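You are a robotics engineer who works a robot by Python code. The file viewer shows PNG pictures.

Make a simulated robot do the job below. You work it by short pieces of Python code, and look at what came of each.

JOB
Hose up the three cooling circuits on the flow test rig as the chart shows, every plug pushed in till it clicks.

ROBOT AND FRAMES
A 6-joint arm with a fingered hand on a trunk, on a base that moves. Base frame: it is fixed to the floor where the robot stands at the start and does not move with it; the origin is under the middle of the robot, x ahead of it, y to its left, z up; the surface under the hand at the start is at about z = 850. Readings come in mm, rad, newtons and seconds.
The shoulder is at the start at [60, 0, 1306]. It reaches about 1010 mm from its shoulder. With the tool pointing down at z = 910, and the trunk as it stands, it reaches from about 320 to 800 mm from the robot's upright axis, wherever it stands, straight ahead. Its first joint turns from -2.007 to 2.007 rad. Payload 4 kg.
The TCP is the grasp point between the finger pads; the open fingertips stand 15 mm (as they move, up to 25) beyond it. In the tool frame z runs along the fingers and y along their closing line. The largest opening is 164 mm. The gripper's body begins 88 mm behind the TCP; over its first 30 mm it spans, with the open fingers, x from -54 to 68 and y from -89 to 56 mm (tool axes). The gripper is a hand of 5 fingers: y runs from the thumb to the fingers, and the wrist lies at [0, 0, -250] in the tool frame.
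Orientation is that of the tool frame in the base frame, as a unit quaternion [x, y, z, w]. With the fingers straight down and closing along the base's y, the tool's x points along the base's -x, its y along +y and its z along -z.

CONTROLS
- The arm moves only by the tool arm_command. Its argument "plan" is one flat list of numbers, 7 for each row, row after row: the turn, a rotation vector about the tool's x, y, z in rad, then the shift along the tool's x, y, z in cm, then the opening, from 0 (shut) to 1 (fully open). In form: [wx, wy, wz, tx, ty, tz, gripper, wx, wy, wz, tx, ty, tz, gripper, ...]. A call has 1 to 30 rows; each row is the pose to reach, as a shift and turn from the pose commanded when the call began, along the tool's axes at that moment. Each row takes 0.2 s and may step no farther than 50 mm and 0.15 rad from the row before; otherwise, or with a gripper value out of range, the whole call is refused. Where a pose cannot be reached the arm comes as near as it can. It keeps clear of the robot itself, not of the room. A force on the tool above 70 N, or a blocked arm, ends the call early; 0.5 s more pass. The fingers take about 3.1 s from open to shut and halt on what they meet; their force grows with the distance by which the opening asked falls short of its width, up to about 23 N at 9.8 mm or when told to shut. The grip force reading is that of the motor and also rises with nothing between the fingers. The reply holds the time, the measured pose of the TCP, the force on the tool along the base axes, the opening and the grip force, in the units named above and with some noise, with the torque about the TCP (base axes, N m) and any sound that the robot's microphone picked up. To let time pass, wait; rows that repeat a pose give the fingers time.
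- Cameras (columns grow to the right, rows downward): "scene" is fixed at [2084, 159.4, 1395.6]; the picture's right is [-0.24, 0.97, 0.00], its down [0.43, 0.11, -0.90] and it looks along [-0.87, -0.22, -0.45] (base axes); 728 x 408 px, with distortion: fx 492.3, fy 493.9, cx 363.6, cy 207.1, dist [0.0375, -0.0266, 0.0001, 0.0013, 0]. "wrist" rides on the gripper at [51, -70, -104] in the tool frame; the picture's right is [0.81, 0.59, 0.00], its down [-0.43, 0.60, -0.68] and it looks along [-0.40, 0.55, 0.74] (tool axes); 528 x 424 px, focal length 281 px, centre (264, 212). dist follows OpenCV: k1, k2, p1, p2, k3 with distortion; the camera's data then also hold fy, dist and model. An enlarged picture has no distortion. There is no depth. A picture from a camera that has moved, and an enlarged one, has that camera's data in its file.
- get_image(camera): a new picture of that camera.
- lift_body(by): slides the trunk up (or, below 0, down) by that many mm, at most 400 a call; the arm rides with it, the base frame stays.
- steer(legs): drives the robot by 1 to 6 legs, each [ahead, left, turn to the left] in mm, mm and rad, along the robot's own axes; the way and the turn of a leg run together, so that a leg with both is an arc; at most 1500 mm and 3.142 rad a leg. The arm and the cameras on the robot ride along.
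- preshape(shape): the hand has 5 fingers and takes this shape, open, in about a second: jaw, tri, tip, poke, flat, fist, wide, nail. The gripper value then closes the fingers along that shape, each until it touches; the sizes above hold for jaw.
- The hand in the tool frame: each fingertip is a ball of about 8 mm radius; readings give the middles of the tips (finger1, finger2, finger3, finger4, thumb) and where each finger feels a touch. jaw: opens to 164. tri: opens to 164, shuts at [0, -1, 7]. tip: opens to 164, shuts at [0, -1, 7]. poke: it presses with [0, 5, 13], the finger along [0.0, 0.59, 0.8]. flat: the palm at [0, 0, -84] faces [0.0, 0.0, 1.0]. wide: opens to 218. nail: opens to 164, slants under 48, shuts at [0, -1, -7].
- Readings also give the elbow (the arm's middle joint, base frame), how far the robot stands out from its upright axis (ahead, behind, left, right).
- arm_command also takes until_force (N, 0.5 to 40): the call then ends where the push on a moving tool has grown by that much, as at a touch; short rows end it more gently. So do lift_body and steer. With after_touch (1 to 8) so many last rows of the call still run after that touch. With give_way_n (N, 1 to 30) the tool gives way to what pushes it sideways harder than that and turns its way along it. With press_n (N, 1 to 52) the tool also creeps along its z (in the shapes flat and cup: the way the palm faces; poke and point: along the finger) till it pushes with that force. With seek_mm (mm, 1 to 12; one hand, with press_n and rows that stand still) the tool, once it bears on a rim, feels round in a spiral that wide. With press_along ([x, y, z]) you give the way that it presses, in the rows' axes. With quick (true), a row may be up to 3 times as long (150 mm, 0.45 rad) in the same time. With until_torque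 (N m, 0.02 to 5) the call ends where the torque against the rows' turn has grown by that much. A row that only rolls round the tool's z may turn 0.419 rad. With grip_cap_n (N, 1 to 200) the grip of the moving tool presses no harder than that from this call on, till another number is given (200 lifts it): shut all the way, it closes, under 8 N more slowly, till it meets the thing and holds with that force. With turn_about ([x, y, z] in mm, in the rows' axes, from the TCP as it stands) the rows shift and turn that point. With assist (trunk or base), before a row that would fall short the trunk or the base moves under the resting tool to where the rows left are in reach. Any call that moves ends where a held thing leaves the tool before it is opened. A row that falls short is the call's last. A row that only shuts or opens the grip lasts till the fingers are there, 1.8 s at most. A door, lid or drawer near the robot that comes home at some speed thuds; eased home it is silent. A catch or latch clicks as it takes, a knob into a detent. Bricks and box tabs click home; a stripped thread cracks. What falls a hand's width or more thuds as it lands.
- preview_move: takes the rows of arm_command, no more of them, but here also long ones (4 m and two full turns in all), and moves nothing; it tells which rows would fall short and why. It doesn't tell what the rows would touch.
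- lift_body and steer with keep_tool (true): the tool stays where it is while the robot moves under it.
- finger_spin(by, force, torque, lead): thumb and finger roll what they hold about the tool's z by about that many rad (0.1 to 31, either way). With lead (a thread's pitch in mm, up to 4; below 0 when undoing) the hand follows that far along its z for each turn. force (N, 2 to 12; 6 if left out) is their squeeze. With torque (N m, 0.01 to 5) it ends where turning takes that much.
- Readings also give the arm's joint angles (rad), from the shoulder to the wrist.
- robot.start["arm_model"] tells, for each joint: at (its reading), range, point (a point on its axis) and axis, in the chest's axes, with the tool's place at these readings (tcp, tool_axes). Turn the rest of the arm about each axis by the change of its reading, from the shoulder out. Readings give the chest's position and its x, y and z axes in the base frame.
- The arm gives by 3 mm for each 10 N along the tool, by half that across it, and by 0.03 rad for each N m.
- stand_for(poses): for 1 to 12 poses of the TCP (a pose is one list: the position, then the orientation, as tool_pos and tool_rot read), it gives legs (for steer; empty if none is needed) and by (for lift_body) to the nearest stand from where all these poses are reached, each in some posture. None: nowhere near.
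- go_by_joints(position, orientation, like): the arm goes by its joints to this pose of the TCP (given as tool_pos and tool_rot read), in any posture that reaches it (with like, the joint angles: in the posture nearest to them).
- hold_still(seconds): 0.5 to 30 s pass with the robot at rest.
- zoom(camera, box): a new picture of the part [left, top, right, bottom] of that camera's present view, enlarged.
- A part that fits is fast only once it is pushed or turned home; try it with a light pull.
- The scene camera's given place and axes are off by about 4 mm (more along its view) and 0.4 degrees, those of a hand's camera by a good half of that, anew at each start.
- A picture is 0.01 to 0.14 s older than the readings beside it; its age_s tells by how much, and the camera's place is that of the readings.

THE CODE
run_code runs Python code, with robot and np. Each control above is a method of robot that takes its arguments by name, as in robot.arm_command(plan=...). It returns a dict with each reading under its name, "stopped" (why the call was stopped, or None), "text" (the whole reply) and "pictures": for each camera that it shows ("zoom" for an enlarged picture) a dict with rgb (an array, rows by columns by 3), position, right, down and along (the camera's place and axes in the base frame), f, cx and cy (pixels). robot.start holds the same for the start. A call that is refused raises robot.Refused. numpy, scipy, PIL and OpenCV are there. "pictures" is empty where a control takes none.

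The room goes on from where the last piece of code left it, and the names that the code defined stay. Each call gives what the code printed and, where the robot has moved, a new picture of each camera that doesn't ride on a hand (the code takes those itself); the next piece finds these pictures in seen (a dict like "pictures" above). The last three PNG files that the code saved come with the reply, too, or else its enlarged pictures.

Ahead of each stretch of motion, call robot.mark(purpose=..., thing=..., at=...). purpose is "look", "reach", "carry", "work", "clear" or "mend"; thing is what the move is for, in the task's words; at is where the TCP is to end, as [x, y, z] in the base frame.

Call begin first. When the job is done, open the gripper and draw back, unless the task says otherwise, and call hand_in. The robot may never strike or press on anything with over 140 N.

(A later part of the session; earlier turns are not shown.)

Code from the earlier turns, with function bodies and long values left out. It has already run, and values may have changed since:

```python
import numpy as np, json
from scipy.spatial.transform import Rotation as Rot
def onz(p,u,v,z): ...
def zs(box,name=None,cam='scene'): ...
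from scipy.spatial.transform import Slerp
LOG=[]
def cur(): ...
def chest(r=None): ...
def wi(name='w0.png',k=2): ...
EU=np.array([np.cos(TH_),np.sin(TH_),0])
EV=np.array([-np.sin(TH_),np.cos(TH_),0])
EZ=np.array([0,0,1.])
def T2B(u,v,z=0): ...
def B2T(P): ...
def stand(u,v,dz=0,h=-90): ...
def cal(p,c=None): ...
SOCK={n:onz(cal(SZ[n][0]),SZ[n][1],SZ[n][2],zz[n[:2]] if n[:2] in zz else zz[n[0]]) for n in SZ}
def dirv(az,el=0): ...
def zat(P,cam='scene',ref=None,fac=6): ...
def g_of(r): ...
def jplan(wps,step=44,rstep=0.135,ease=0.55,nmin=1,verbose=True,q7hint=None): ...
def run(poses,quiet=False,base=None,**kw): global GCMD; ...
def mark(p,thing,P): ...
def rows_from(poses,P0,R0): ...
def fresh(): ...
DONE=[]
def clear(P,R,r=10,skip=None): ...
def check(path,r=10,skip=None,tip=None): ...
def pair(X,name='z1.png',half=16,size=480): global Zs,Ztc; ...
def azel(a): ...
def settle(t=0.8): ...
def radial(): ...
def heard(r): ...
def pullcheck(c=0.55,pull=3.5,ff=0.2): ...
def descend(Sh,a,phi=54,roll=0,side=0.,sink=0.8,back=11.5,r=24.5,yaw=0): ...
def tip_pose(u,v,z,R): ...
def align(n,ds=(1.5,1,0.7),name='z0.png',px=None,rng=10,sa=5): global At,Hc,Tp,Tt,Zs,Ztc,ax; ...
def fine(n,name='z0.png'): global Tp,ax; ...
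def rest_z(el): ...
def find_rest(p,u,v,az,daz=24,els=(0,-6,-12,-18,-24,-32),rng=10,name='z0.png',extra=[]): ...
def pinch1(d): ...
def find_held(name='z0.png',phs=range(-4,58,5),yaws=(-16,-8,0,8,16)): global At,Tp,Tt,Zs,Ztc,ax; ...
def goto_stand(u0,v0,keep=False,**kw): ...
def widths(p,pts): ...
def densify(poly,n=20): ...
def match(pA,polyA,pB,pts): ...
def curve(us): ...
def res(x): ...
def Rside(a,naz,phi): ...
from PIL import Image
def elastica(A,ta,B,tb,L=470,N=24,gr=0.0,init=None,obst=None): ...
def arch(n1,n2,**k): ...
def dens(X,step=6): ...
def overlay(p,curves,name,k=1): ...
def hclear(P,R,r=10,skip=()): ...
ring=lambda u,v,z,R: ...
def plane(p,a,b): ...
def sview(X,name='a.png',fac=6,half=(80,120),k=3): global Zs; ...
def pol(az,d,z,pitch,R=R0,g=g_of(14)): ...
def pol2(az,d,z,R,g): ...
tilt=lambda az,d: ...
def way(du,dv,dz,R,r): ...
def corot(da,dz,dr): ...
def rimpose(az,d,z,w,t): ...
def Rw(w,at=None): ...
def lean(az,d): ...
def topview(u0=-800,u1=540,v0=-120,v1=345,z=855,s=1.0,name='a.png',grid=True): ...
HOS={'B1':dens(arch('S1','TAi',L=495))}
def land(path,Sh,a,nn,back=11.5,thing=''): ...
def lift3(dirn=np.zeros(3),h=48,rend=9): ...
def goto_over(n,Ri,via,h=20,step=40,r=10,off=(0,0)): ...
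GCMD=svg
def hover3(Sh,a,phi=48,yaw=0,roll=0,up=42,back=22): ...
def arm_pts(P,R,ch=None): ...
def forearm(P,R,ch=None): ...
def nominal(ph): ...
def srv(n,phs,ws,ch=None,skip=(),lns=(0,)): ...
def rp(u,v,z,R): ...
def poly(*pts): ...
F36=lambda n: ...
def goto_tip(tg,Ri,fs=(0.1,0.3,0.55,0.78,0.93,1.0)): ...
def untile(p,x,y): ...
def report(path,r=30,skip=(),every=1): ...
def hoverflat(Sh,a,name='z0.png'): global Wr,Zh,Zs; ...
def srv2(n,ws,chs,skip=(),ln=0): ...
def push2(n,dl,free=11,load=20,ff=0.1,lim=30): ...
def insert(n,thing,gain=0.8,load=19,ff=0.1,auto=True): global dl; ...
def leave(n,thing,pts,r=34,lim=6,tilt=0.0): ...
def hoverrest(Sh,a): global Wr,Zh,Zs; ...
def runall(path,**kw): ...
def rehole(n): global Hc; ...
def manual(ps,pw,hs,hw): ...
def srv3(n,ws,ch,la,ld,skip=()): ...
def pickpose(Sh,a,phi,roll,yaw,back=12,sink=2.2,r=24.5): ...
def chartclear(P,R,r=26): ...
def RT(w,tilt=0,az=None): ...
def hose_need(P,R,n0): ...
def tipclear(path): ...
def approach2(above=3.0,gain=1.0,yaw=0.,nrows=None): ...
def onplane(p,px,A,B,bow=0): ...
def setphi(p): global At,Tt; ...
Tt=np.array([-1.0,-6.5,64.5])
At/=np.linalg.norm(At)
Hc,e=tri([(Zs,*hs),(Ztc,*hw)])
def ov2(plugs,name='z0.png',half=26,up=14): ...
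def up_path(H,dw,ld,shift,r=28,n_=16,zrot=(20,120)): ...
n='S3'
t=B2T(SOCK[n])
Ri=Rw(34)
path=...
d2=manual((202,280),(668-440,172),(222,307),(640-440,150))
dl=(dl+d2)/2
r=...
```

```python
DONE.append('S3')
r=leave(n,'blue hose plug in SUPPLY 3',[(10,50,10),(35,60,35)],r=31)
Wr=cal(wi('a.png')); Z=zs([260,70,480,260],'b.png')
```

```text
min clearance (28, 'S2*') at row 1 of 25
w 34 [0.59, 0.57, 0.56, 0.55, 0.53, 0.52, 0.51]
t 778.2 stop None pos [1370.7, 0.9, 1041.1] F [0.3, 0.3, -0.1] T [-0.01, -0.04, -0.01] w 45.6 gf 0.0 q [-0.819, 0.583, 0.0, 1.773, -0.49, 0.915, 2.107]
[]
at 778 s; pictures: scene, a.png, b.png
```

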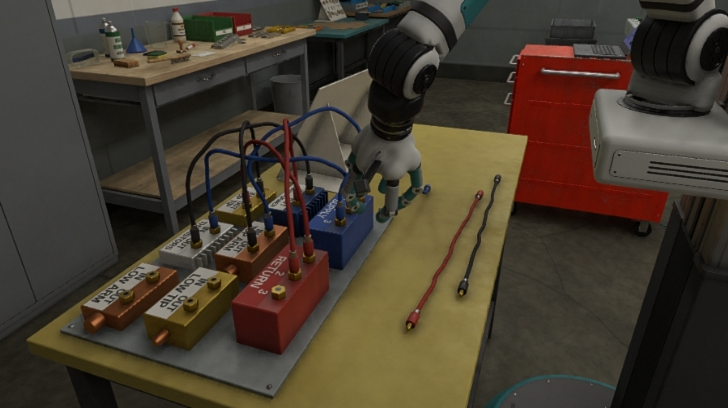

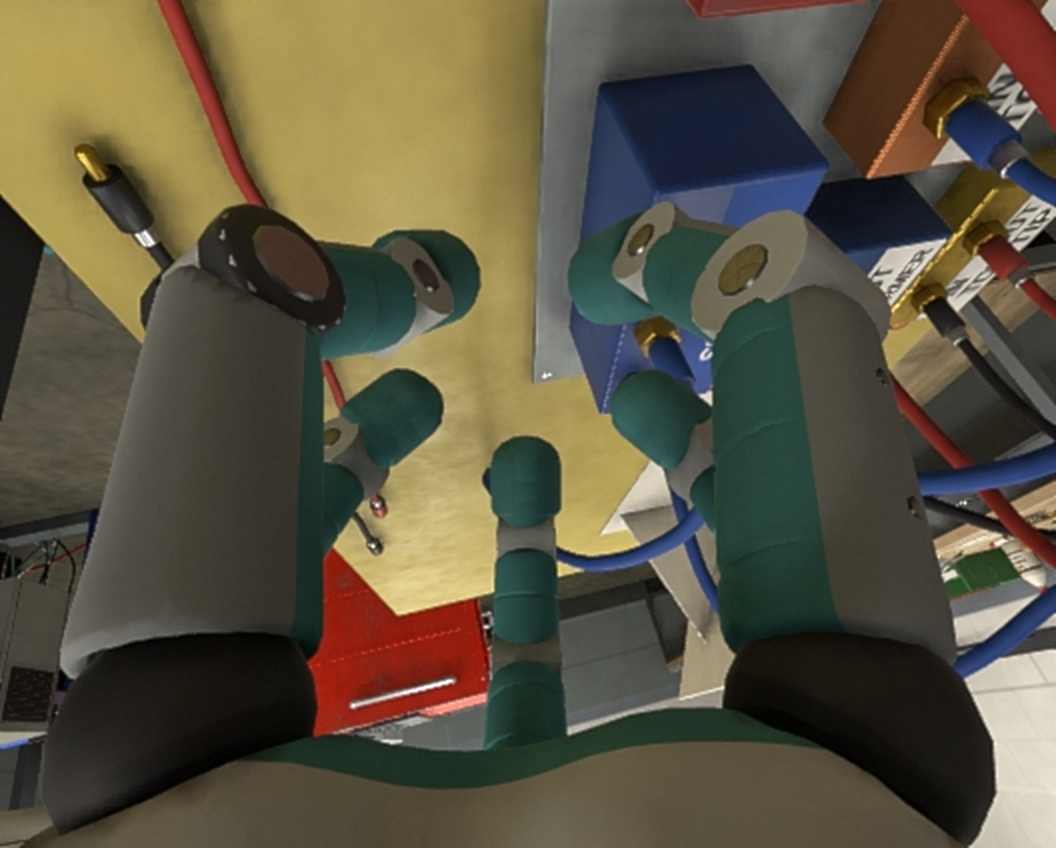

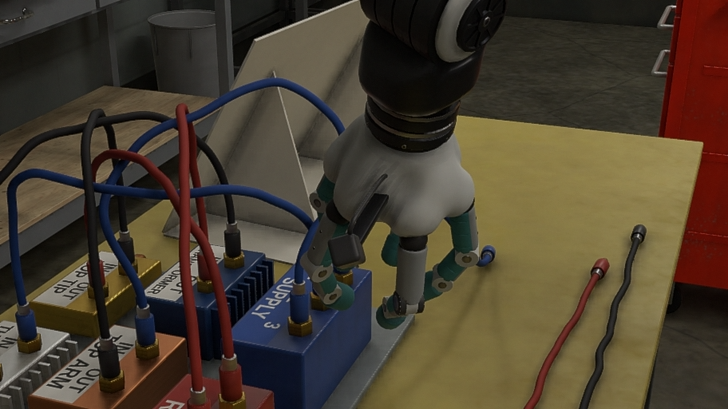

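```python
Zc=cal(Z); X=onz(Zc,487,254,861); t=B2T(X); print(t); Zs=zat(X); Image.fromarray(Zs['rgb']).save('z1.png')
Sh,a=find_rest(Zs,t[0],t[1],178,daz=24,els=(-6,-12,-18,-24)); print(B2T(Sh),azel(a))
```

```text
[-222.67  122.62  861.  ]
rest fits [(2.39, [-212.6, 125.2, 189.5, -11.6, 0.0]), (2.27, [-200.7, 127.7, 191.2, -24.5, -0.0]), (2.13, [-212.0, 122.9, 183.6, -10.3, 0.0])]
[-212.63  125.19  863.07] (np.float64(189.48399670429762), np.float64(-11.57680022507488))
at 778 s; pictures: z1.png, z0.png
```

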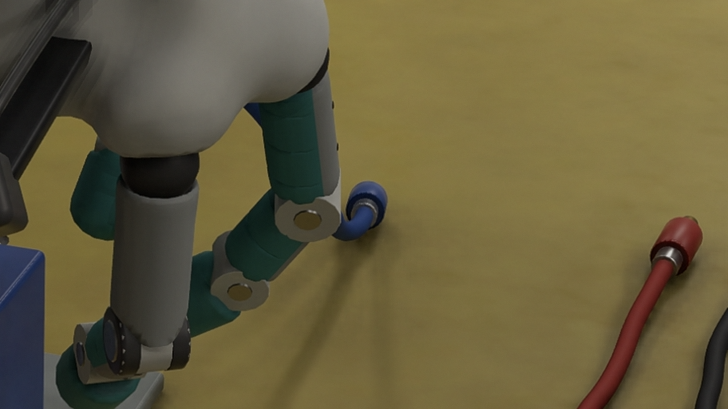

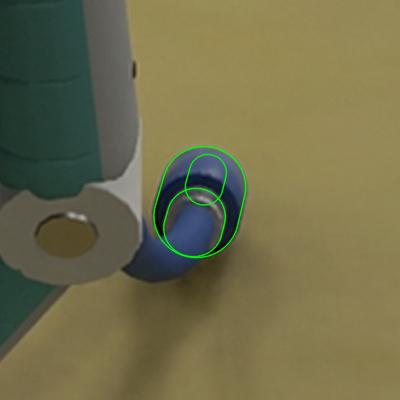

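```python
HOS['B3']=poly(F36('S3'),(145,42,1050),(100,55,1090),(30,75,1065),(-50,100,975),(-120,120,895),(-190,128,868))
Ph,Rp=hover3(Sh,a,50,0,0)
P0,R0=cur(); sl=Slerp([0,1],Rot.concatenate([R0,Rp])); print([int(azel(sl(f).apply([0,-1,0]))[0]) for f in (0,0.25,0.5,0.75,1)])
path=jplan([(T2B(120,205,1095),sl(0.25),g_of(31)),(T2B(-60,205,1075),sl(0.6),g_of(31)),(T2B(-185,150,985),sl(0.94),g_of(31)),(Ph,Rp,g_of(31))],step=42); check(path); report(path)
hc=[min(min(v) for v in hclear(P,R,31).values()) for P,R,g in path]; txt=robot.preview_move(plan=rows_from(path[:30],*cur()))['text']; print(hc,txt[:60])
if min(hc[:-3])>18 and txt.startswith('every'):
    mark('reach','second plug of the blue hose',Ph)
    r=run(path); print(heard(r)); Sh,a=hoverrest(Sh,a)
```

```text
[34, 74, 111, 147, 189]
rows 23 joint margins [1.14 0.45 0.22 1.73 0.5  0.94] q end [-0.    0.66  0.    2.14 -1.13  0.54 -0.7 ]
min clearance (49, 'table') at row 23 of 23
{'B1': (127, 251), 'B2': (111, 248), 'Rd1': (85, 162), 'Rd2': (84, 136), 'K2': (233, 335), 'K1': (193, 273), 'B3': (24, 165)} forearm {'B1': 138, 'B2': 206, 'Rd1': 247, 'Rd2': 215, 'K2': 240, 'K1': 319, 'B3': 97, 'chart': 234}
[78, 82, 89, 94, 97, 100, 102, 101, 96, 93, 92, 92, 92, 91, 89, 85, 82, 78, 71, 63, 46, 31, 24] every row is in reach
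fingertips at the last pose, as now be
t 783.3 stop None pos [940.7, 34.3, 927.0] F [-0.3, 0.0, 0.0] T [0.03, 0.02, -0.02] w 45.6 gf 0.0 q [-0.019, 0.66, 0.0, 2.14, -1.122, 0.55, -0.689]
[]
rest fits [(2.06, [-213.7, 124.4, 190.8, -17.1, 0.6]), (2.05, [-213.7, 124.5, 190.9, -17.2, 0.8]), (2.04, [-213.6, 124.6, 190.9, -17.3, 1.0])]
wrist only [-213.68  124.44  865.85] [191. -17.] with scene [-213.45  122.97  860.5 ] [189. -10.] 38.0
at 783 s; pictures: scene, a.png, z0.png
```

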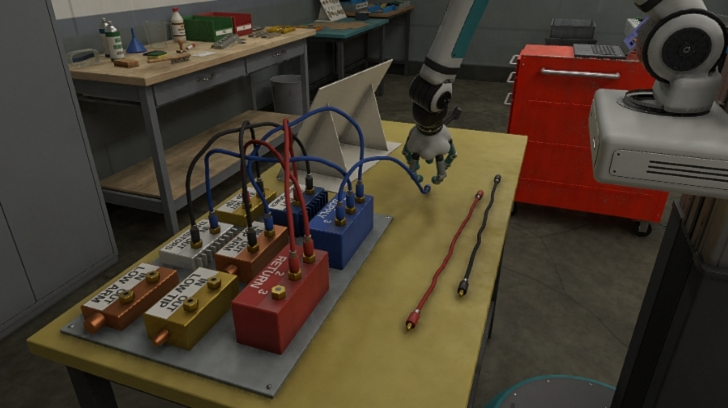

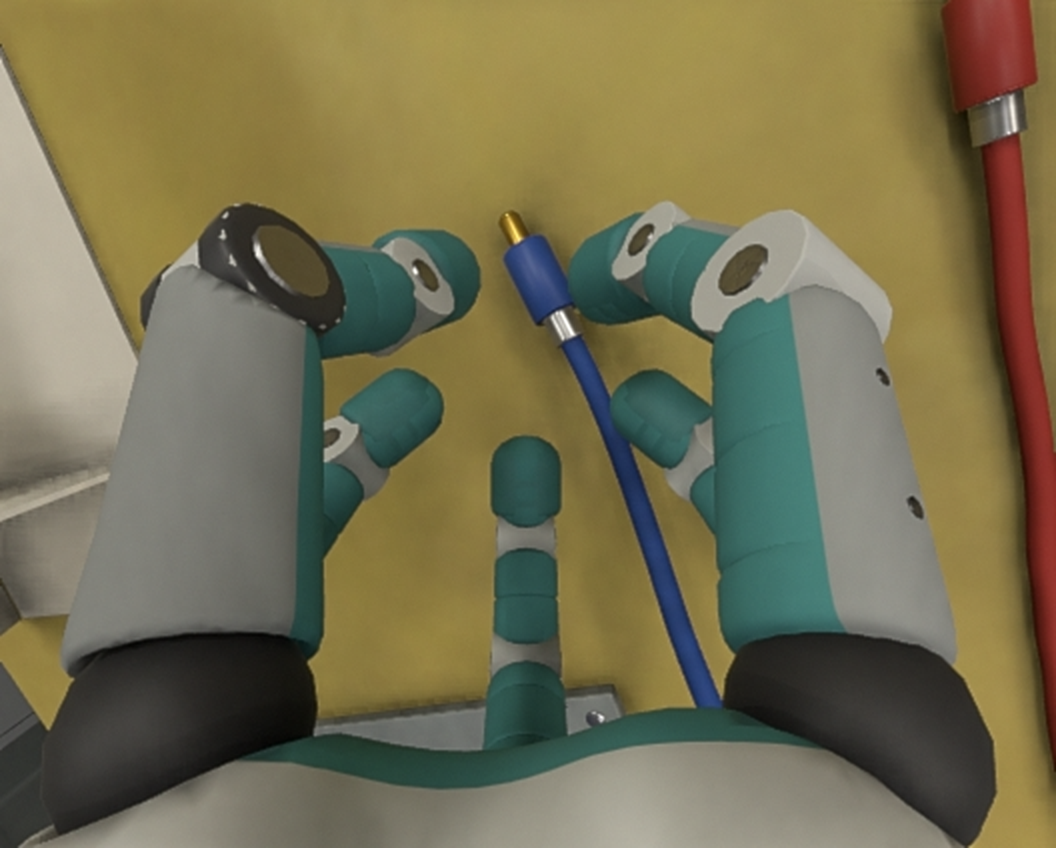

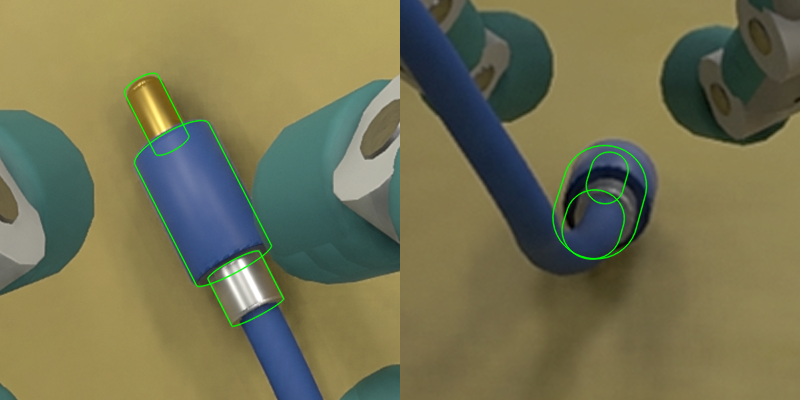

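```python
Sh=T2B(-213.6,123.8,863.3); a=dirv(190,-13)
path,nn=descend(Sh,a,phi=49,sink=3.2,back=13); check(path)
r=land(path,Sh,a,nn,13,'second plug of the blue hose')
```

```text
min clearance (3, 'table') at row 6 of 6
t 785.4 stop None pos [924.5, 35.0, 877.4] F [0.0, 1.2, -0.5] T [0.01, -0.02, -0.02] w 32.6 gf 0.1 q [0.026, 0.787, 0.0, 2.094, -1.288, 0.496, -0.552]
[[23.1, -8.5, 7.5], [14.0, 19.1, 6.7], [-13.9, 18.9, 6.7], [-23.4, -7.0, 6.1], [0.2, -23.8, 6.3]] None []
tips z 863.3 863.4 ahead 2.0 side 1.0 down 2.4
at 785 s; pictures: scene, z1.png
```

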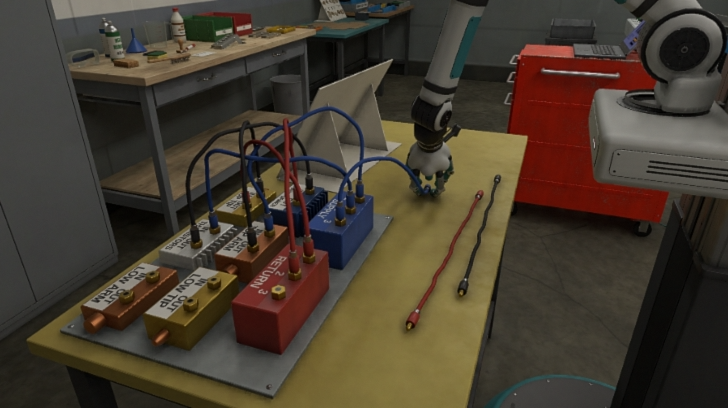

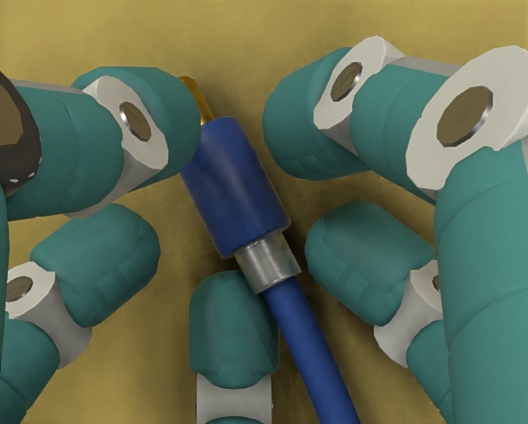

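```python
r=pinch1(nn*3.8-a*3.3)
mark('carry','second plug of the blue hose',cur()[0]+55*(EZ+dirv(40)*0.4))
r=lift3(dirv(40)*0.4,h=55,rend=9); settle(2.5); find_held(); print(Tt,At)
```

```text
t 786.5 stop None pos [931.6, 34.6, 876.6] F [-0.1, 0.3, 0.5] T [0.0, -0.01, -0.02] w 21.8 gf 2.7 q [0.012, 0.794, 0.0, 2.091, -1.286, 0.497, -0.539]
[[14.7, -5.3, 4.2], [10.0, 12.4, 5.4], [-9.9, 13.2, 5.6], [-14.8, -5.3, 5.6], [-0.1, -16.8, 6.3]] None
t 788.7 stop None pos [949.0, 47.6, 928.5] F [-0.8, -0.4, 0.2] T [0.0, -0.02, -0.01] w 0.0 gf 2.8 q [-0.028, 0.628, 0.0, 2.189, -1.143, 0.532, -0.66]
[[10.4, -2.5, 12.0], [8.7, 10.0, 13.1], [-10.2, 10.2, 13.2], [-10.0, -3.0, 11.6], [0.1, -9.8, 11.1]] None
coarse 11 0 2.9 e 0.9
tip [-225.62  135.45  871.83] axis(uvz) [-0.6  -0.11 -0.79] res 0.18 [54, 34] | tool: shoulder [ 2.97  5.11 26.01] axis [-0.01 -0.17  0.98] phi 10.0
spacing 18.9 behind shoulder 13.5 axis outside pinch by -2.7 side 3.8
[ 2.71 -1.69 64.41] [-0.01 -0.17  0.98]
at 791 s; pictures: scene, z0.png
```

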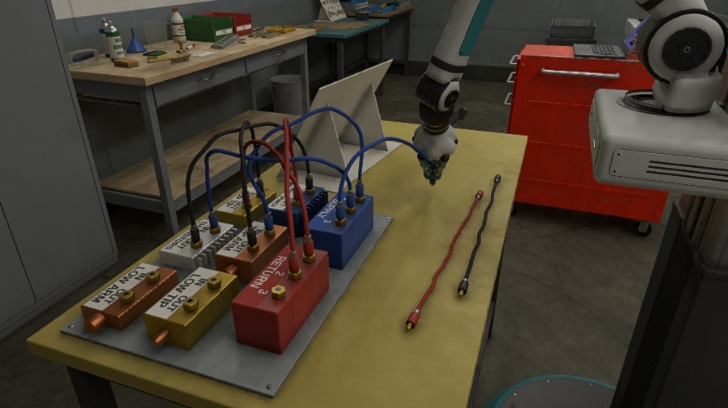

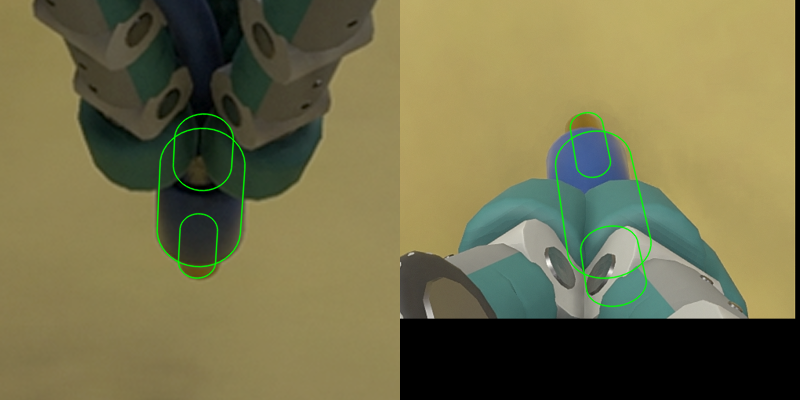

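```python
HOS.pop('B3',None); n='LAi'
for u0 in (380,420):
    print(u0); srv3(n,(0,8,15,22,30),stand(u0,623,-47),90,4)
print([ (round(L['time']),B2T(L['chest position']).round().tolist()) for i,L in enumerate(LOG) if 'chest position' in L and (i==0 or np.linalg.norm(np.array(L['chest position'])-np.array(LOG[i-1].get('chest position',[0,0,0])))>60)])
path=jplan([tip_pose(-175,185,950,RT(155,22,175)),tip_pose(-125,212,1015,RT(100,3,120))],step=38); check(path); report(path); print([hose_need(P,R,'S3') for P,R,g in path])
P1,R1,_=path[-1]; print([(hose_need(P1+EU*d,R1,'S3'),min(min(v) for v in hclear(P1+EU*d,R1).values())) for d in range(0,500,70)])
print(robot.preview_move(plan=rows_from(path[:30],*cur()))['text'][:100])
```

```text
380
LAi w 0 -9.0 (40, 'LAo*') [{}, {}] {} cam [ 478. -268. 1049.]
LAi w 8 -9.0 (40, 'LAo*') [{}, {}] {} cam [ 484. -253. 1048.]
LAi w 15 0.23 (40, 'LT') [{}, {}] {} cam [ 487. -239. 1047.]
LAi w 22 0.31 (39, 'LT') [{}, {}] {} cam [ 489. -226. 1046.]
LAi w 30 0.38 (39, 'LT') [{}, {}] {} cam [ 489. -210. 1045.]
420
LAi w 0 -9.0 (40, 'LAo*') [{}, {}] {} cam [ 478. -268. 1049.]
LAi w 8 -9.0 (40, 'LAo*') [{}, {}] {} cam [ 484. -253. 1048.]
LAi w 15 0.26 (40, 'LT') [{}, {}] {} cam [ 487. -239. 1047.]
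LAi w 22 0.33 (39, 'LT') [{}, {}] {} cam [ 489. -226. 1046.]
LAi w 30 0.39 (39, 'LT') [{}, {}] {} cam [ 489. -210. 1045.]
[(3, [-1132.0, -1.0, 1306.0]), (7, [-1188.0, 296.0, 1305.0]), (14, [-226.0, 660.0, 1307.0]), (170, [-221.0, 659.0, 1425.0]), (176, [-125.0, 619.0, 1426.0]), (186, [172.0, 621.0, 1426.0]), (198, [175.0, 622.0, 1277.0]), (216, [175.0, 620.0, 1426.0]), (221, [175.0, 621.0, 1286.0]), (231, [363.0, 624.0, 1286.0]), (233, [364.0, 623.0, 1208.0]), (288, [255.0, 623.0, 1260.0]), (399, [76.0, 623.0, 1260.0]), (522, [-37.0, 622.0, 1259.0]), (588, [279.0, 622.0, 1258.0]), (629, [37.0, 624.0, 1259.0]), (730, [-87.0, 624.0, 1259.0])]
rows 15 joint margins [1.83 0.29 0.09 1.78 0.84 2.19] q end [ 0.13 -0.03  0.    2.47  0.05  0.57 -0.36]
min clearance (65, 'table') at row 1 of 15
{'B1': (149, 273), 'B2': (217, 326), 'Rd1': (326, 458), 'Rd2': (262, 379), 'K2': (242, 344), 'K1': (334, 445)} forearm {'B1': 144, 'B2': 214, 'Rd1': 321, 'Rd2': 257, 'K2': 255, 'K1': 329, 'chart': 250}
[(369, -25), (363, -21), (358, -16), (353, -11), (348, -5), (343, 0), (340, 5), (338, 10), (337, 16), (337, 22), (337, 29), (337, 35), (337, 41), (337, 46), (337, 48)]
[((337, 48), 206), ((282, 40), 163), ((235, 28), 140), ((202, 11), 128), ((190, -10), 140), ((203, -32), 172), ((236, -49), 160), ((284, -61), 157)]
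every row is in reach
fingertips at the last pose, as now bent (base frame): [[1029.0, 121.0, 1070.0
at 793 s; pictures: scene
```

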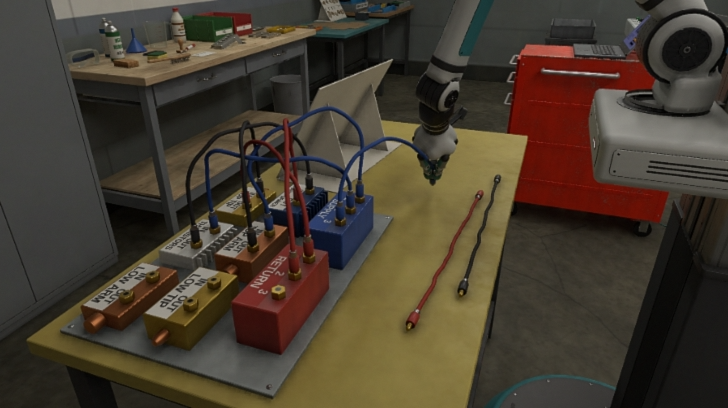

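```python
path=jplan([tip_pose(-178,182,950,RT(152,22,175)),tip_pose(-132,205,1015,RT(93,2,120))],step=38)
mark('carry','second plug of the blue hose to LOW ARM IN',tip_pose(373,-228,917,lean(90,4)*Rw(15))[0])
r=run(path); print(heard(r),r['fingertips'])
if not r['stopped']: r=goto_stand(412,625); print(r['fingertips'])
settle(0.6); fresh(); Wr=cal(wi('a.png')); Z=zs([180,40,520,330],'b.png')
```

```text
rows 16 joint margins [1.82 0.29 0.1  1.76 0.86 2.25] q end [ 0.14 -0.02  0.    2.47  0.04  0.55 -0.23]
t 796.9 stop None pos [1012.8, 116.7, 1081.1] F [0.6, -0.3, -0.6] T [0.01, 0.02, 0.01] w 0.0 gf 7.7 q [0.145, -0.03, 0.0, 2.47, 0.037, 0.562, -0.237]
[] [[7.5, -0.8, 10.3], [9.4, 7.4, 12.0], [-9.5, 8.6, 13.4], [-8.1, -0.8, 11.4], [-0.3, -7.6, 10.8]]
t 800.3 stop None pos [1512.7, 59.8, 1081.0] F [-0.6, -0.5, -0.8] T [0.03, -0.04, 0.03] w 0.0 gf 7.8 q [0.147, -0.028, 0.0, 2.468, 0.04, 0.564, -0.243]
leg [ -1.03 499.2    0.  ] now [ 422.15  618.71 1259.4 ] -91.4 []
[[7.5, -0.8, 10.3], [9.4, 7.4, 12.0], [-9.5, 8.6, 13.4], [-8.1, -0.8, 11.4], [-0.3, -7.6, 10.8]]
at 802 s; pictures: scene, a.png, b.png
```

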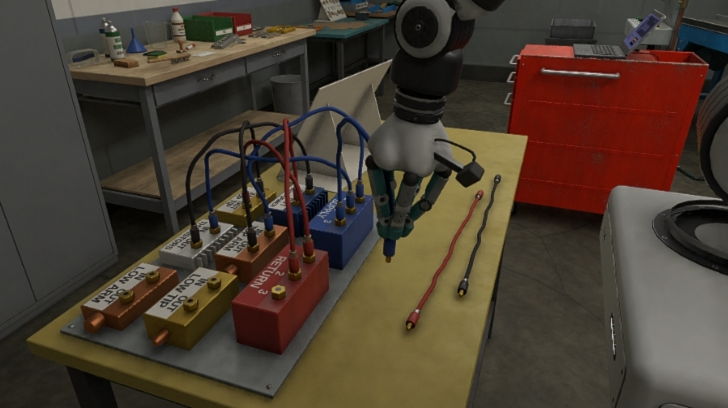

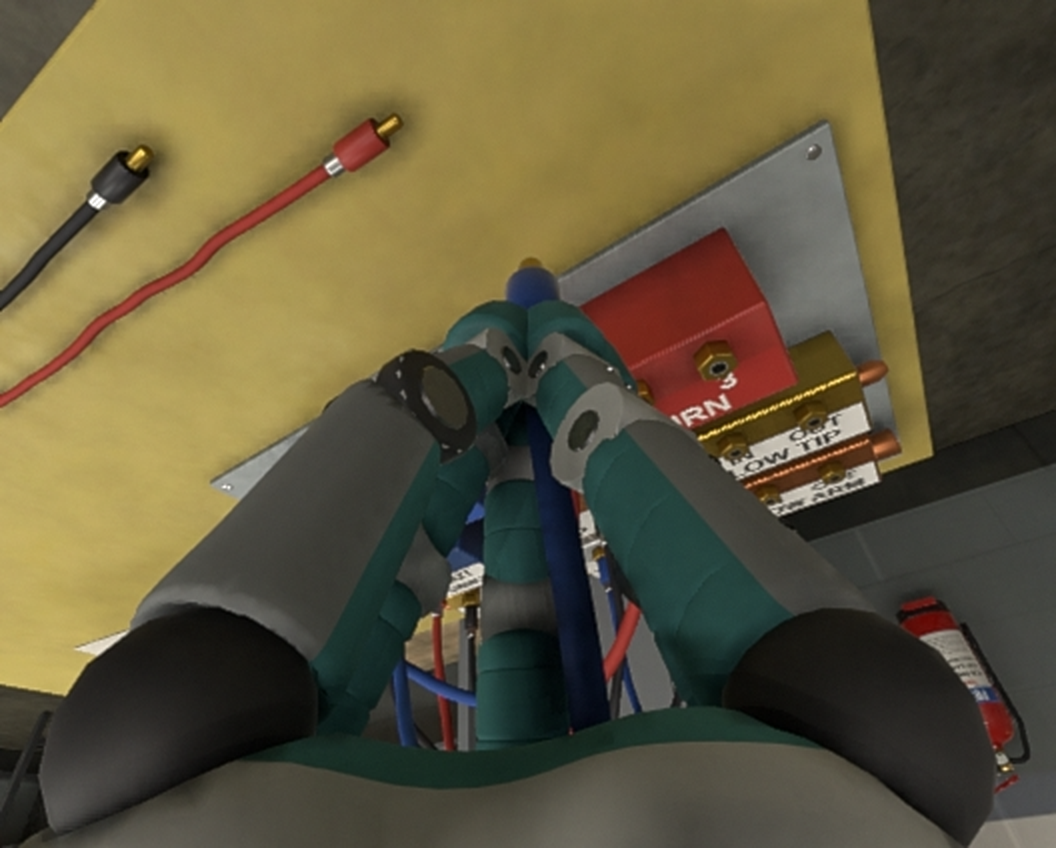

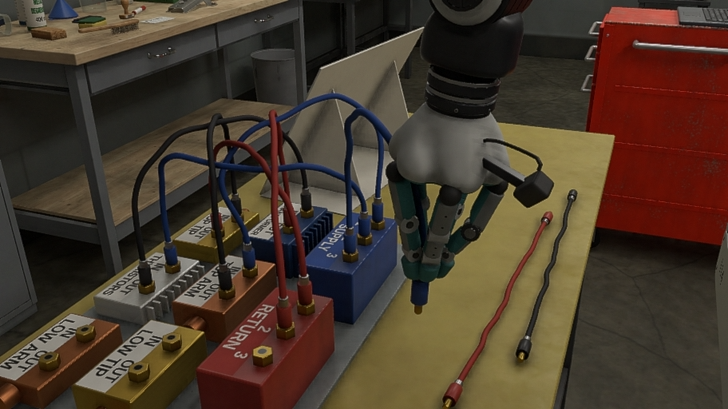

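```python
t=B2T(SOCK[n]); Ri=lean(90,4)*Rw(13); srv3(n,(10,13),chest(),90,4)
wps=[tip_pose(392,110,1085,RT(52,3,0)),tip_pose(392,10,1115,RT(10,12,-25)),tip_pose(388,-110,1085,RT(-15,18,-65)),tip_pose(377,-212,1000,RT(-8,13,-80))]
path=jplan(wps,step=38); check(path); report(path); print(tipclear(path),[hose_need(P,R,'S3') for P,R,g in path])
txt=robot.preview_move(plan=rows_from(path[:30],*cur()))['text']; print(txt[:60])
if txt.startswith('every') and min(tipclear(path))>25:
    r=run(path); print(heard(r),r['fingertips']); settle(0.6); fresh(); Wr=cal(wi('a.png')); Z=zs([60,60,420,340],'b.png')
```

```text
LAi w 10 0.24 (40, 'LAo*') [{}, {}] {} cam [ 485. -249. 1048.]
LAi w 13 0.27 (40, 'LT') [{}, {}] {} cam [ 487. -243. 1047.]
rows 21 joint margins [1.83 0.3  0.12 2.7  0.43 1.16] q end [-0.02  0.99  0.    0.96 -0.16  0.99  1.8 ]
min clearance (141, 'LT') at row 21 of 21
{'B1': (168, 299), 'B2': (139, 263), 'Rd1': (135, 276), 'Rd2': (110, 257), 'K2': (120, 254), 'K1': (119, 262)} forearm {'B1': 271, 'B2': 262, 'Rd1': 248, 'Rd2': 230, 'K2': 265, 'K1': 244, 'chart': 535}
[154, 147, 136, 126, 117, 109, 102, 99, 96, 94, 93, 93, 96, 102, 115, 136, 141, 144, 128, 116, 113] [(282, -54), (283, -52), (285, -48), (286, -44), (287, -40), (288, -36), (289, -32), (290, -27), (290, -24), (291, -20), (291, -17), (291, -15), (292, -13), (292, -12), (295, -10), (300, -12), (308, -19), (316, -26), (325, -32), (330, -36), (331, -37)]
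every row is in reach
fingertips at the last pose, as now be
t 808.9 stop None pos [1489.8, -344.4, 1061.4] F [0.0, -0.6, -1.5] T [0.03, 0.01, 0.01] w 0.0 gf 7.9 q [-0.016, 0.974, 0.0, 0.99, -0.159, 0.974, 1.798]
[] [[8.1, -2.0, 10.4], [9.7, 7.0, 11.5], [-9.4, 10.6, 12.7], [-8.1, -0.8, 11.4], [-0.3, -7.6, 10.8]]
at 810 s; pictures: scene, a.png, b.png
```

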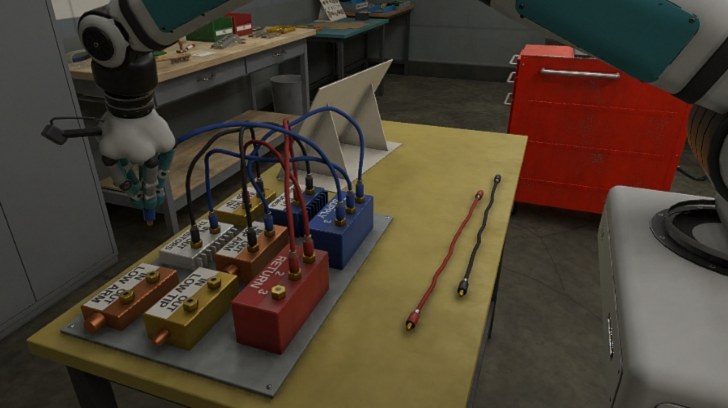

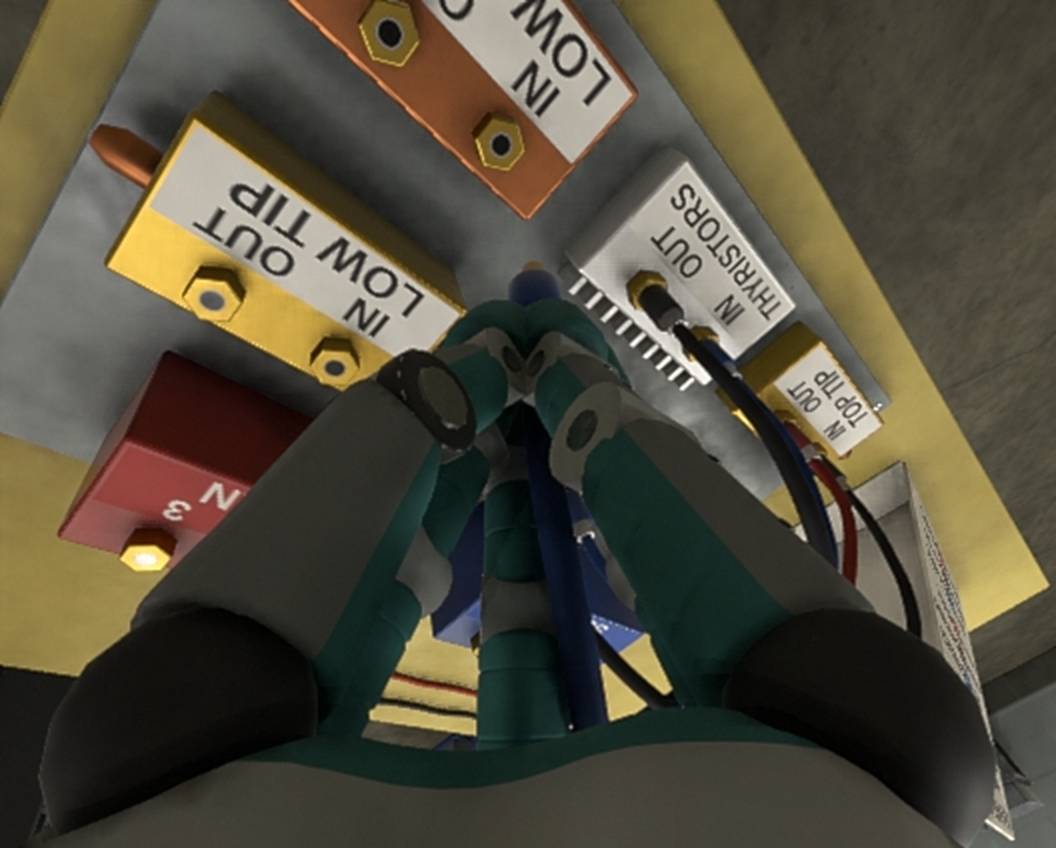

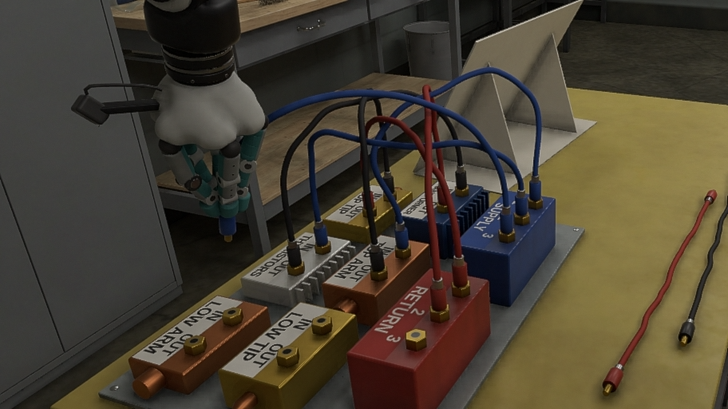

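```python
Ri=lean(90,4)*Rw(11)
path=goto_tip(SOCK[n]+20*EZ,Ri,fs=np.linspace(0.1,1,10)); report(path); print(robot.preview_move(plan=rows_from(path,*cur()))['text'][:60])
r=run(path,until_force=5); print(heard(r),r['fingertips']); settle(0.8)
d=align(n); Z=zs([60,60,420,340],'b.png')
```

```text
{'B1': (157, 292), 'B2': (132, 257), 'Rd1': (145, 278), 'Rd2': (161, 283), 'K2': (87, 221), 'K1': (112, 250)} forearm {'B1': 243, 'B2': 221, 'Rd1': 205, 'Rd2': 179, 'K2': 221, 'K1': 212, 'chart': 526}
every row is in reach
fingertips at the last pose, as now be
t 817.0 stop None pos [1486.2, -367.3, 979.1] F [0.2, 0.8, -0.2] T [-0.05, -0.03, -0.02] w 0.0 gf 7.8 q [-0.028, 1.319, 0.0, 0.552, -0.185, 1.164, 1.452]
[] [[8.1, -2.0, 10.4], [9.7, 7.0, 11.5], [-9.3, 8.9, 12.9], [-8.1, -0.8, 11.4], [-0.3, -7.6, 10.8]]
coarse 3.28 (-4, 4) 0.36
tip [ 367.65 -231.8   913.75] axis(uvz) [-0.14 -0.17 -0.98] res 0.16 [82, 43] | tool: shoulder [ 0.32  3.09 29.74] axis [ 0.06 -0.02  1.  ] phi 1.2
spacing 19.1 behind shoulder 17.6 axis outside pinch by -4.5 side -1.0
hole [ 373.63 -228.6   897.12] vs map [-1.01 -0.6  -0.38] e 0.45 r,score [(5.22, 0.41), (5.21, 0.45)] | hole-tip [  5.98   3.2  -16.62] tilt 12.6
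at 820 s; pictures: scene, z0.png, b.png
```

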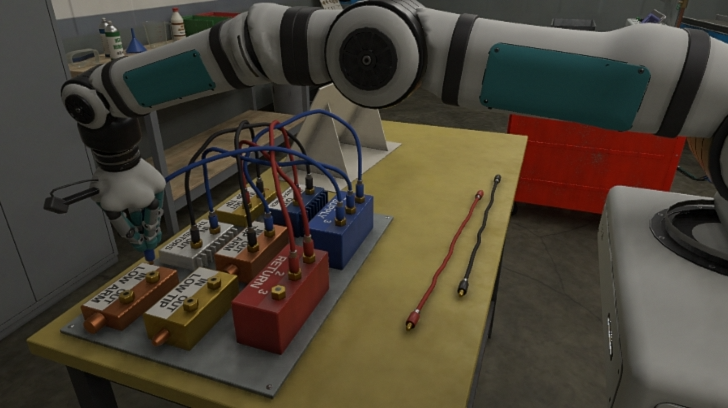

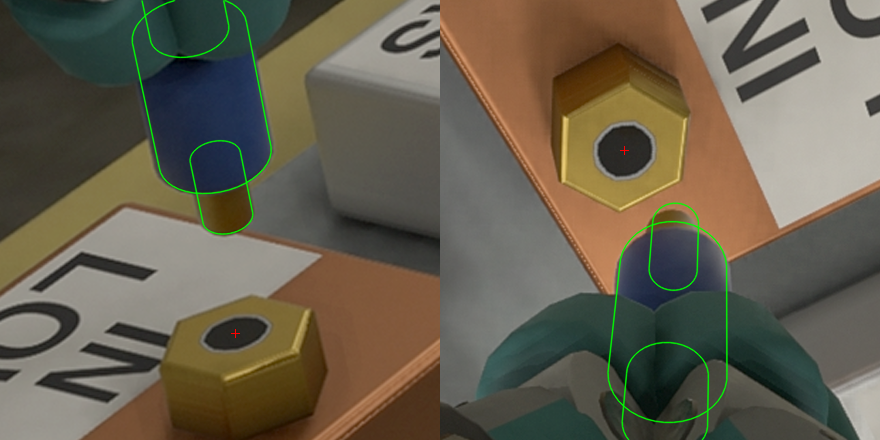

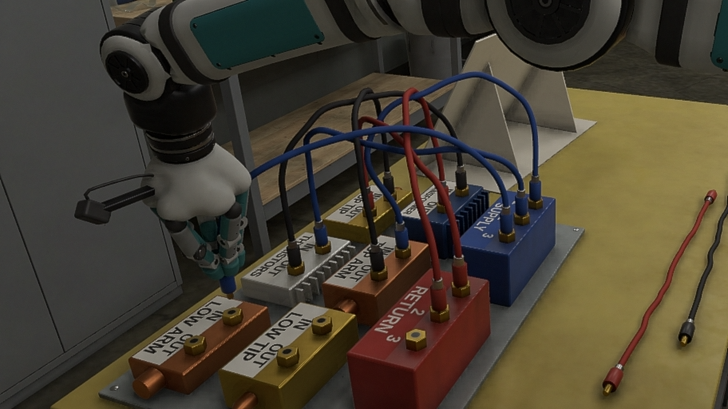

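```python
P0,R0=cur(); PV=np.array([0,5,12.]); a_p=(Tt-PV)/np.linalg.norm(Tt-PV); Am=(a_p+At)/np.linalg.norm(a_p+At); print(Tt,a_p,Am,azel(R0.apply(Am)))
def Rv(w): return Rw(w,np.array([0,0,1.]))
for w in (20,30):
  for be in (3,4,5,6):
    R=lean(90,be)*lean(0,3.7)*Rv(w); aa=R.apply(Am)
    Pa=Hc+3*EZ-R.apply(Tt); Pf=Hc+(57-13-8)*EZ-R.apply(PV)
    txt=robot.preview_move(plan=rows_from([((P0+Pa)/2,Slerp([0,1],Rot.concatenate([R0,R]))(0.5),GCMD),(Pa,R,GCMD),(Pf+12*EZ,R,GCMD),(Pf,R,GCMD),(Pf-12*EZ,R,GCMD)],P0,R0))['text'].split('\n')[0][:110]
    print(w,be,'plug tilt u,v',np.degrees([aa@EU,aa@EV]).round(1),txt)
Wr=cal(wi('a.png'))
```

```text
[ 2.85  2.27 68.65] [ 0.05 -0.05  1.  ] [ 0.06 -0.03  1.  ] (np.float64(231.60454754169464), np.float64(-78.30965557280065))
20 3 plug tilt u,v [-0.7 -5.4] would fall short: row 3, 4, 5 (row 3: the arm is stretched; short by 14.0 mm and 0.035 rad; no clear posture r
20 4 plug tilt u,v [-0.7 -6.4] would fall short: row 3, 4, 5 (row 3: the arm is stretched; short by 8.0 mm and 0.0 rad; no clear posture reac
20 5 plug tilt u,v [-0.7 -7.4] would fall short: row 5 (row 5: the arm is stretched; short by 13.0 mm and 0.0 rad; the last pose is in reach 
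20 6 plug tilt u,v [-0.7 -8.4] every row is in reach
30 3 plug tilt u,v [-0.3 -4.9] would fall short: row 2, 3, 4, 5 (row 2: the arm is stretched; short by 2.0 mm and 0.052 rad; no clear posture
30 4 plug tilt u,v [-0.3 -5.9] would fall short: row 3, 4, 5 (row 3: joint 5 at its end (1 is at the shoulder); short by 9.0 mm and 0.0 rad; 
30 5 plug tilt u,v [-0.3 -6.9] every row is in reach
30 6 plug tilt u,v [-0.3 -7.8] every row is in reach
at 823 s; pictures: scene, a.png
```

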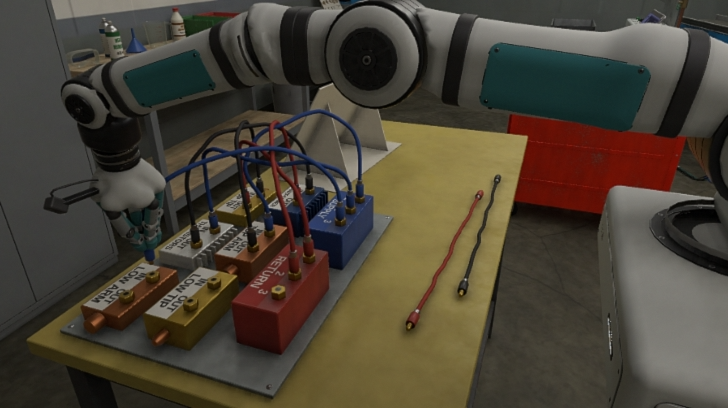

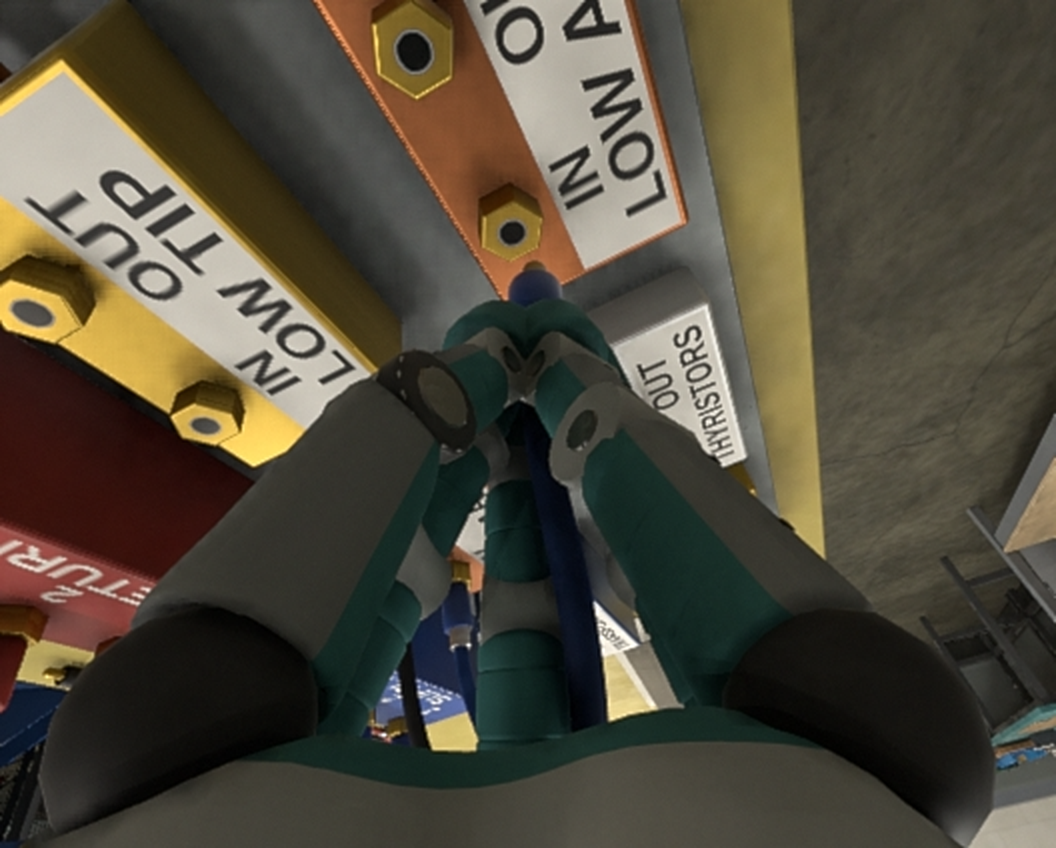

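```python
Ri=lean(90,5.3)*lean(0,3.7)*Rv(30)
path=goto_tip(Hc+3*EZ,Ri,fs=(0.15,0.4,0.65,0.87,1.0))
mark('carry','second plug of the blue hose to LOW ARM IN',path[-1][0])
r=run(path); settle(0.7); pair(Hc+5*EZ,name='b.png'); dl=fine(n)
```

```text
t 824.8 stop None pos [1485.5, -362.5, 967.2] F [0.0, 0.7, -0.5] T [-0.04, -0.02, -0.03] w 0.0 gf 7.7 q [0.01, 1.339, 0.0, 0.536, -0.063, 1.171, 1.044]
tip [ 375.72 -224.73  900.17] axis(uvz) [ 0.07 -0.03 -1.  ] res 0.23 [77, 24] | tool: shoulder [ 2.14  6.54 30.15] axis [ 0.01 -0.14  0.99] phi 8.3
hole-tip [-2.09 -3.87 -3.05]
at 827 s; pictures: scene, b.png, z0.png
```

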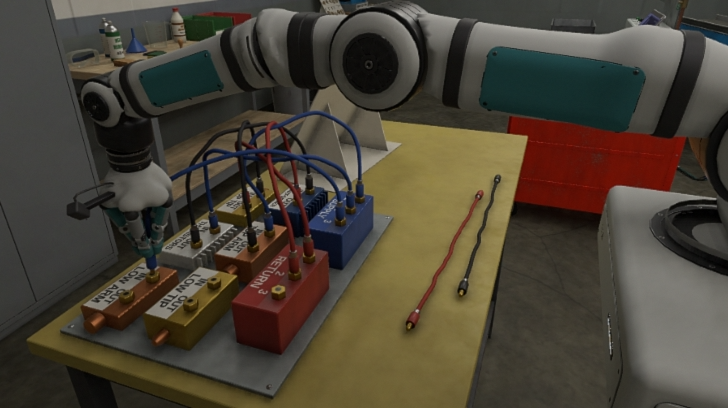

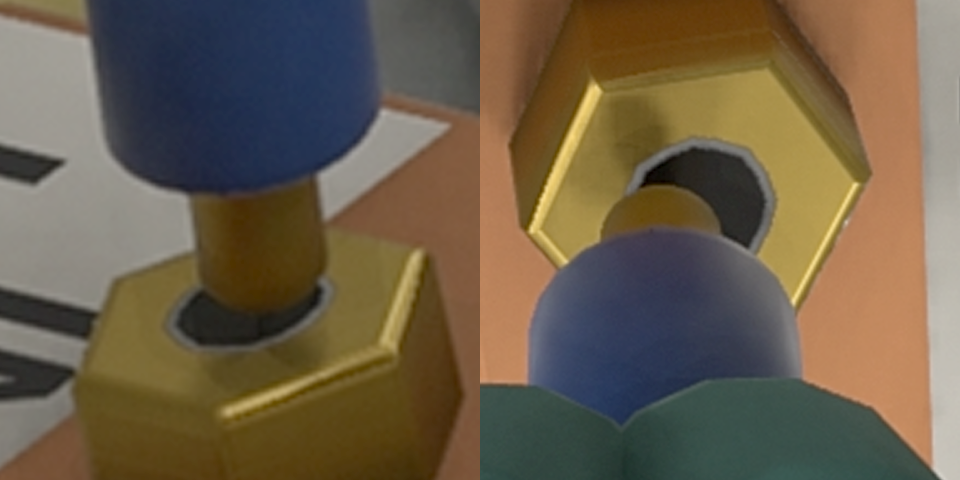

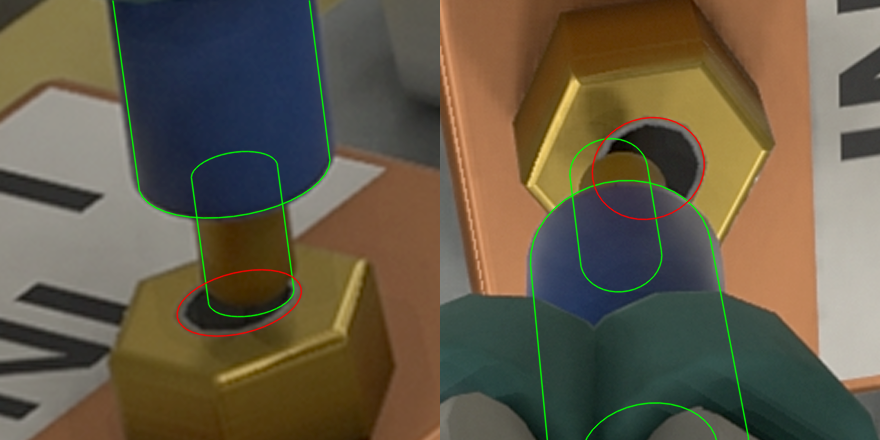

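```python
dl=manual((250,291),(621-440,189),(240,303),(649-440,168))
P0,R0=cur(); X=Hc-dl; piv=P0+R0.apply(PV); lean_now=(B2T(piv)-B2T(X)); print('pinch-tip',lean_now.round(1))
def push3(dl,sh,load=19,ff=0.08):
    P0,R0=cur(); rd=radial(); d=np.r_[dl[:2],0]; h=-dl[2]
    first=[(P0+d,R0,GCMD)]
    rows=[(P0+d-EZ*(h+z)+sh*f,R0,GCMD) for z,f in ((0,0),(3,0.15),(6,0.55),(9,0.9))]
    Pb=P0+d-EZ*(h+9)+sh
    rows+=[(Pb-(EZ+ff*rd)*load*i/7,R0,GCMD) for i in range(1,8)]
    return first,rows
sh=-(lean_now[0]*EU+lean_now[1]*EV)*0.7
first,rows=push3(dl,sh); print(sh,robot.preview_move(plan=rows_from(first+rows,P0,R0))['text'][:250])
```

```text
hole-tip [-0.56 -2.8  -2.84] [0.5456461216209366, 0.5456461216207896]
pinch-tip [ 0.3  6.6 56.9]
[-0.65 -4.6  -0.  ] every row is in reach
fingertips at the last pose, as now bent (base frame): [[1489.0, -376.0, 926.0], [1481.0, -381.0, 926.0], [1472.0, -365.0, 925.0], [1481.0, -362.0, 926.0], [1491.0, -366.0, 926.0]]
at 829 s; pictures: scene
```

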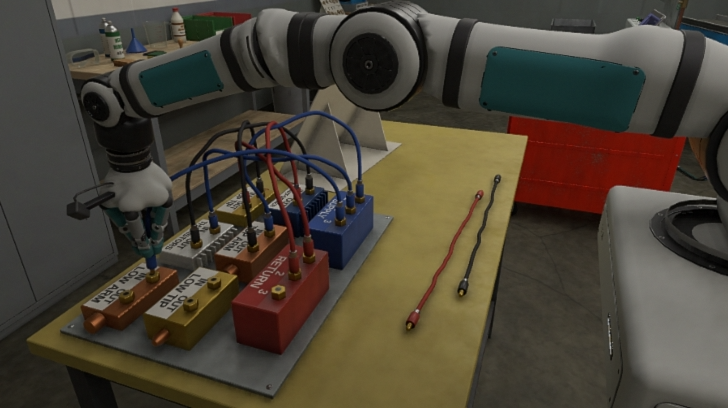

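```python
mark('work','second plug of the blue hose in LOW ARM IN',rows[3][0]-8*EZ)
r=run(first+rows[:4],until_force=12); print(heard(r),cur()[0]-P0)
if not r['stopped'] or 'left the tool' in r['stopped']:
    r=run(rows[4:],base=(rows[3][0],R0),until_force=28,give_way_n=3); print(heard(r),cur()[0]-P0,r['fingertips'])
pair(Hc+8*EZ,half=28)
```

```text
t 830.4 stop None pos [1483.8, -370.8, 959.1] F [-0.4, 1.4, 4.0] T [-0.02, 0.0, -0.05] w 0.0 gf 8.1 q [0.01, 1.459, 0.0, 0.33, -0.061, 1.253, 1.038]
[] [-1.5  -8.52 -9.15]
t 832.3 stop None pos [1484.6, -370.9, 946.9] F [-0.3, 0.6, 16.2] T [-0.09, 0.11, -0.03] w 0.0 gf 7.8 q [0.01, 1.475, 0.0, 0.335, -0.065, 1.227, 1.042]
['heard: snap'] [ -0.7   -8.62 -21.35] [[8.1, -2.0, 10.4], [9.7, 7.0, 11.5], [-9.3, 8.9, 12.9], [-8.1, -0.8, 11.4], [-0.3, -7.6, 10.8]]
at 833 s; pictures: scene, z1.png
```

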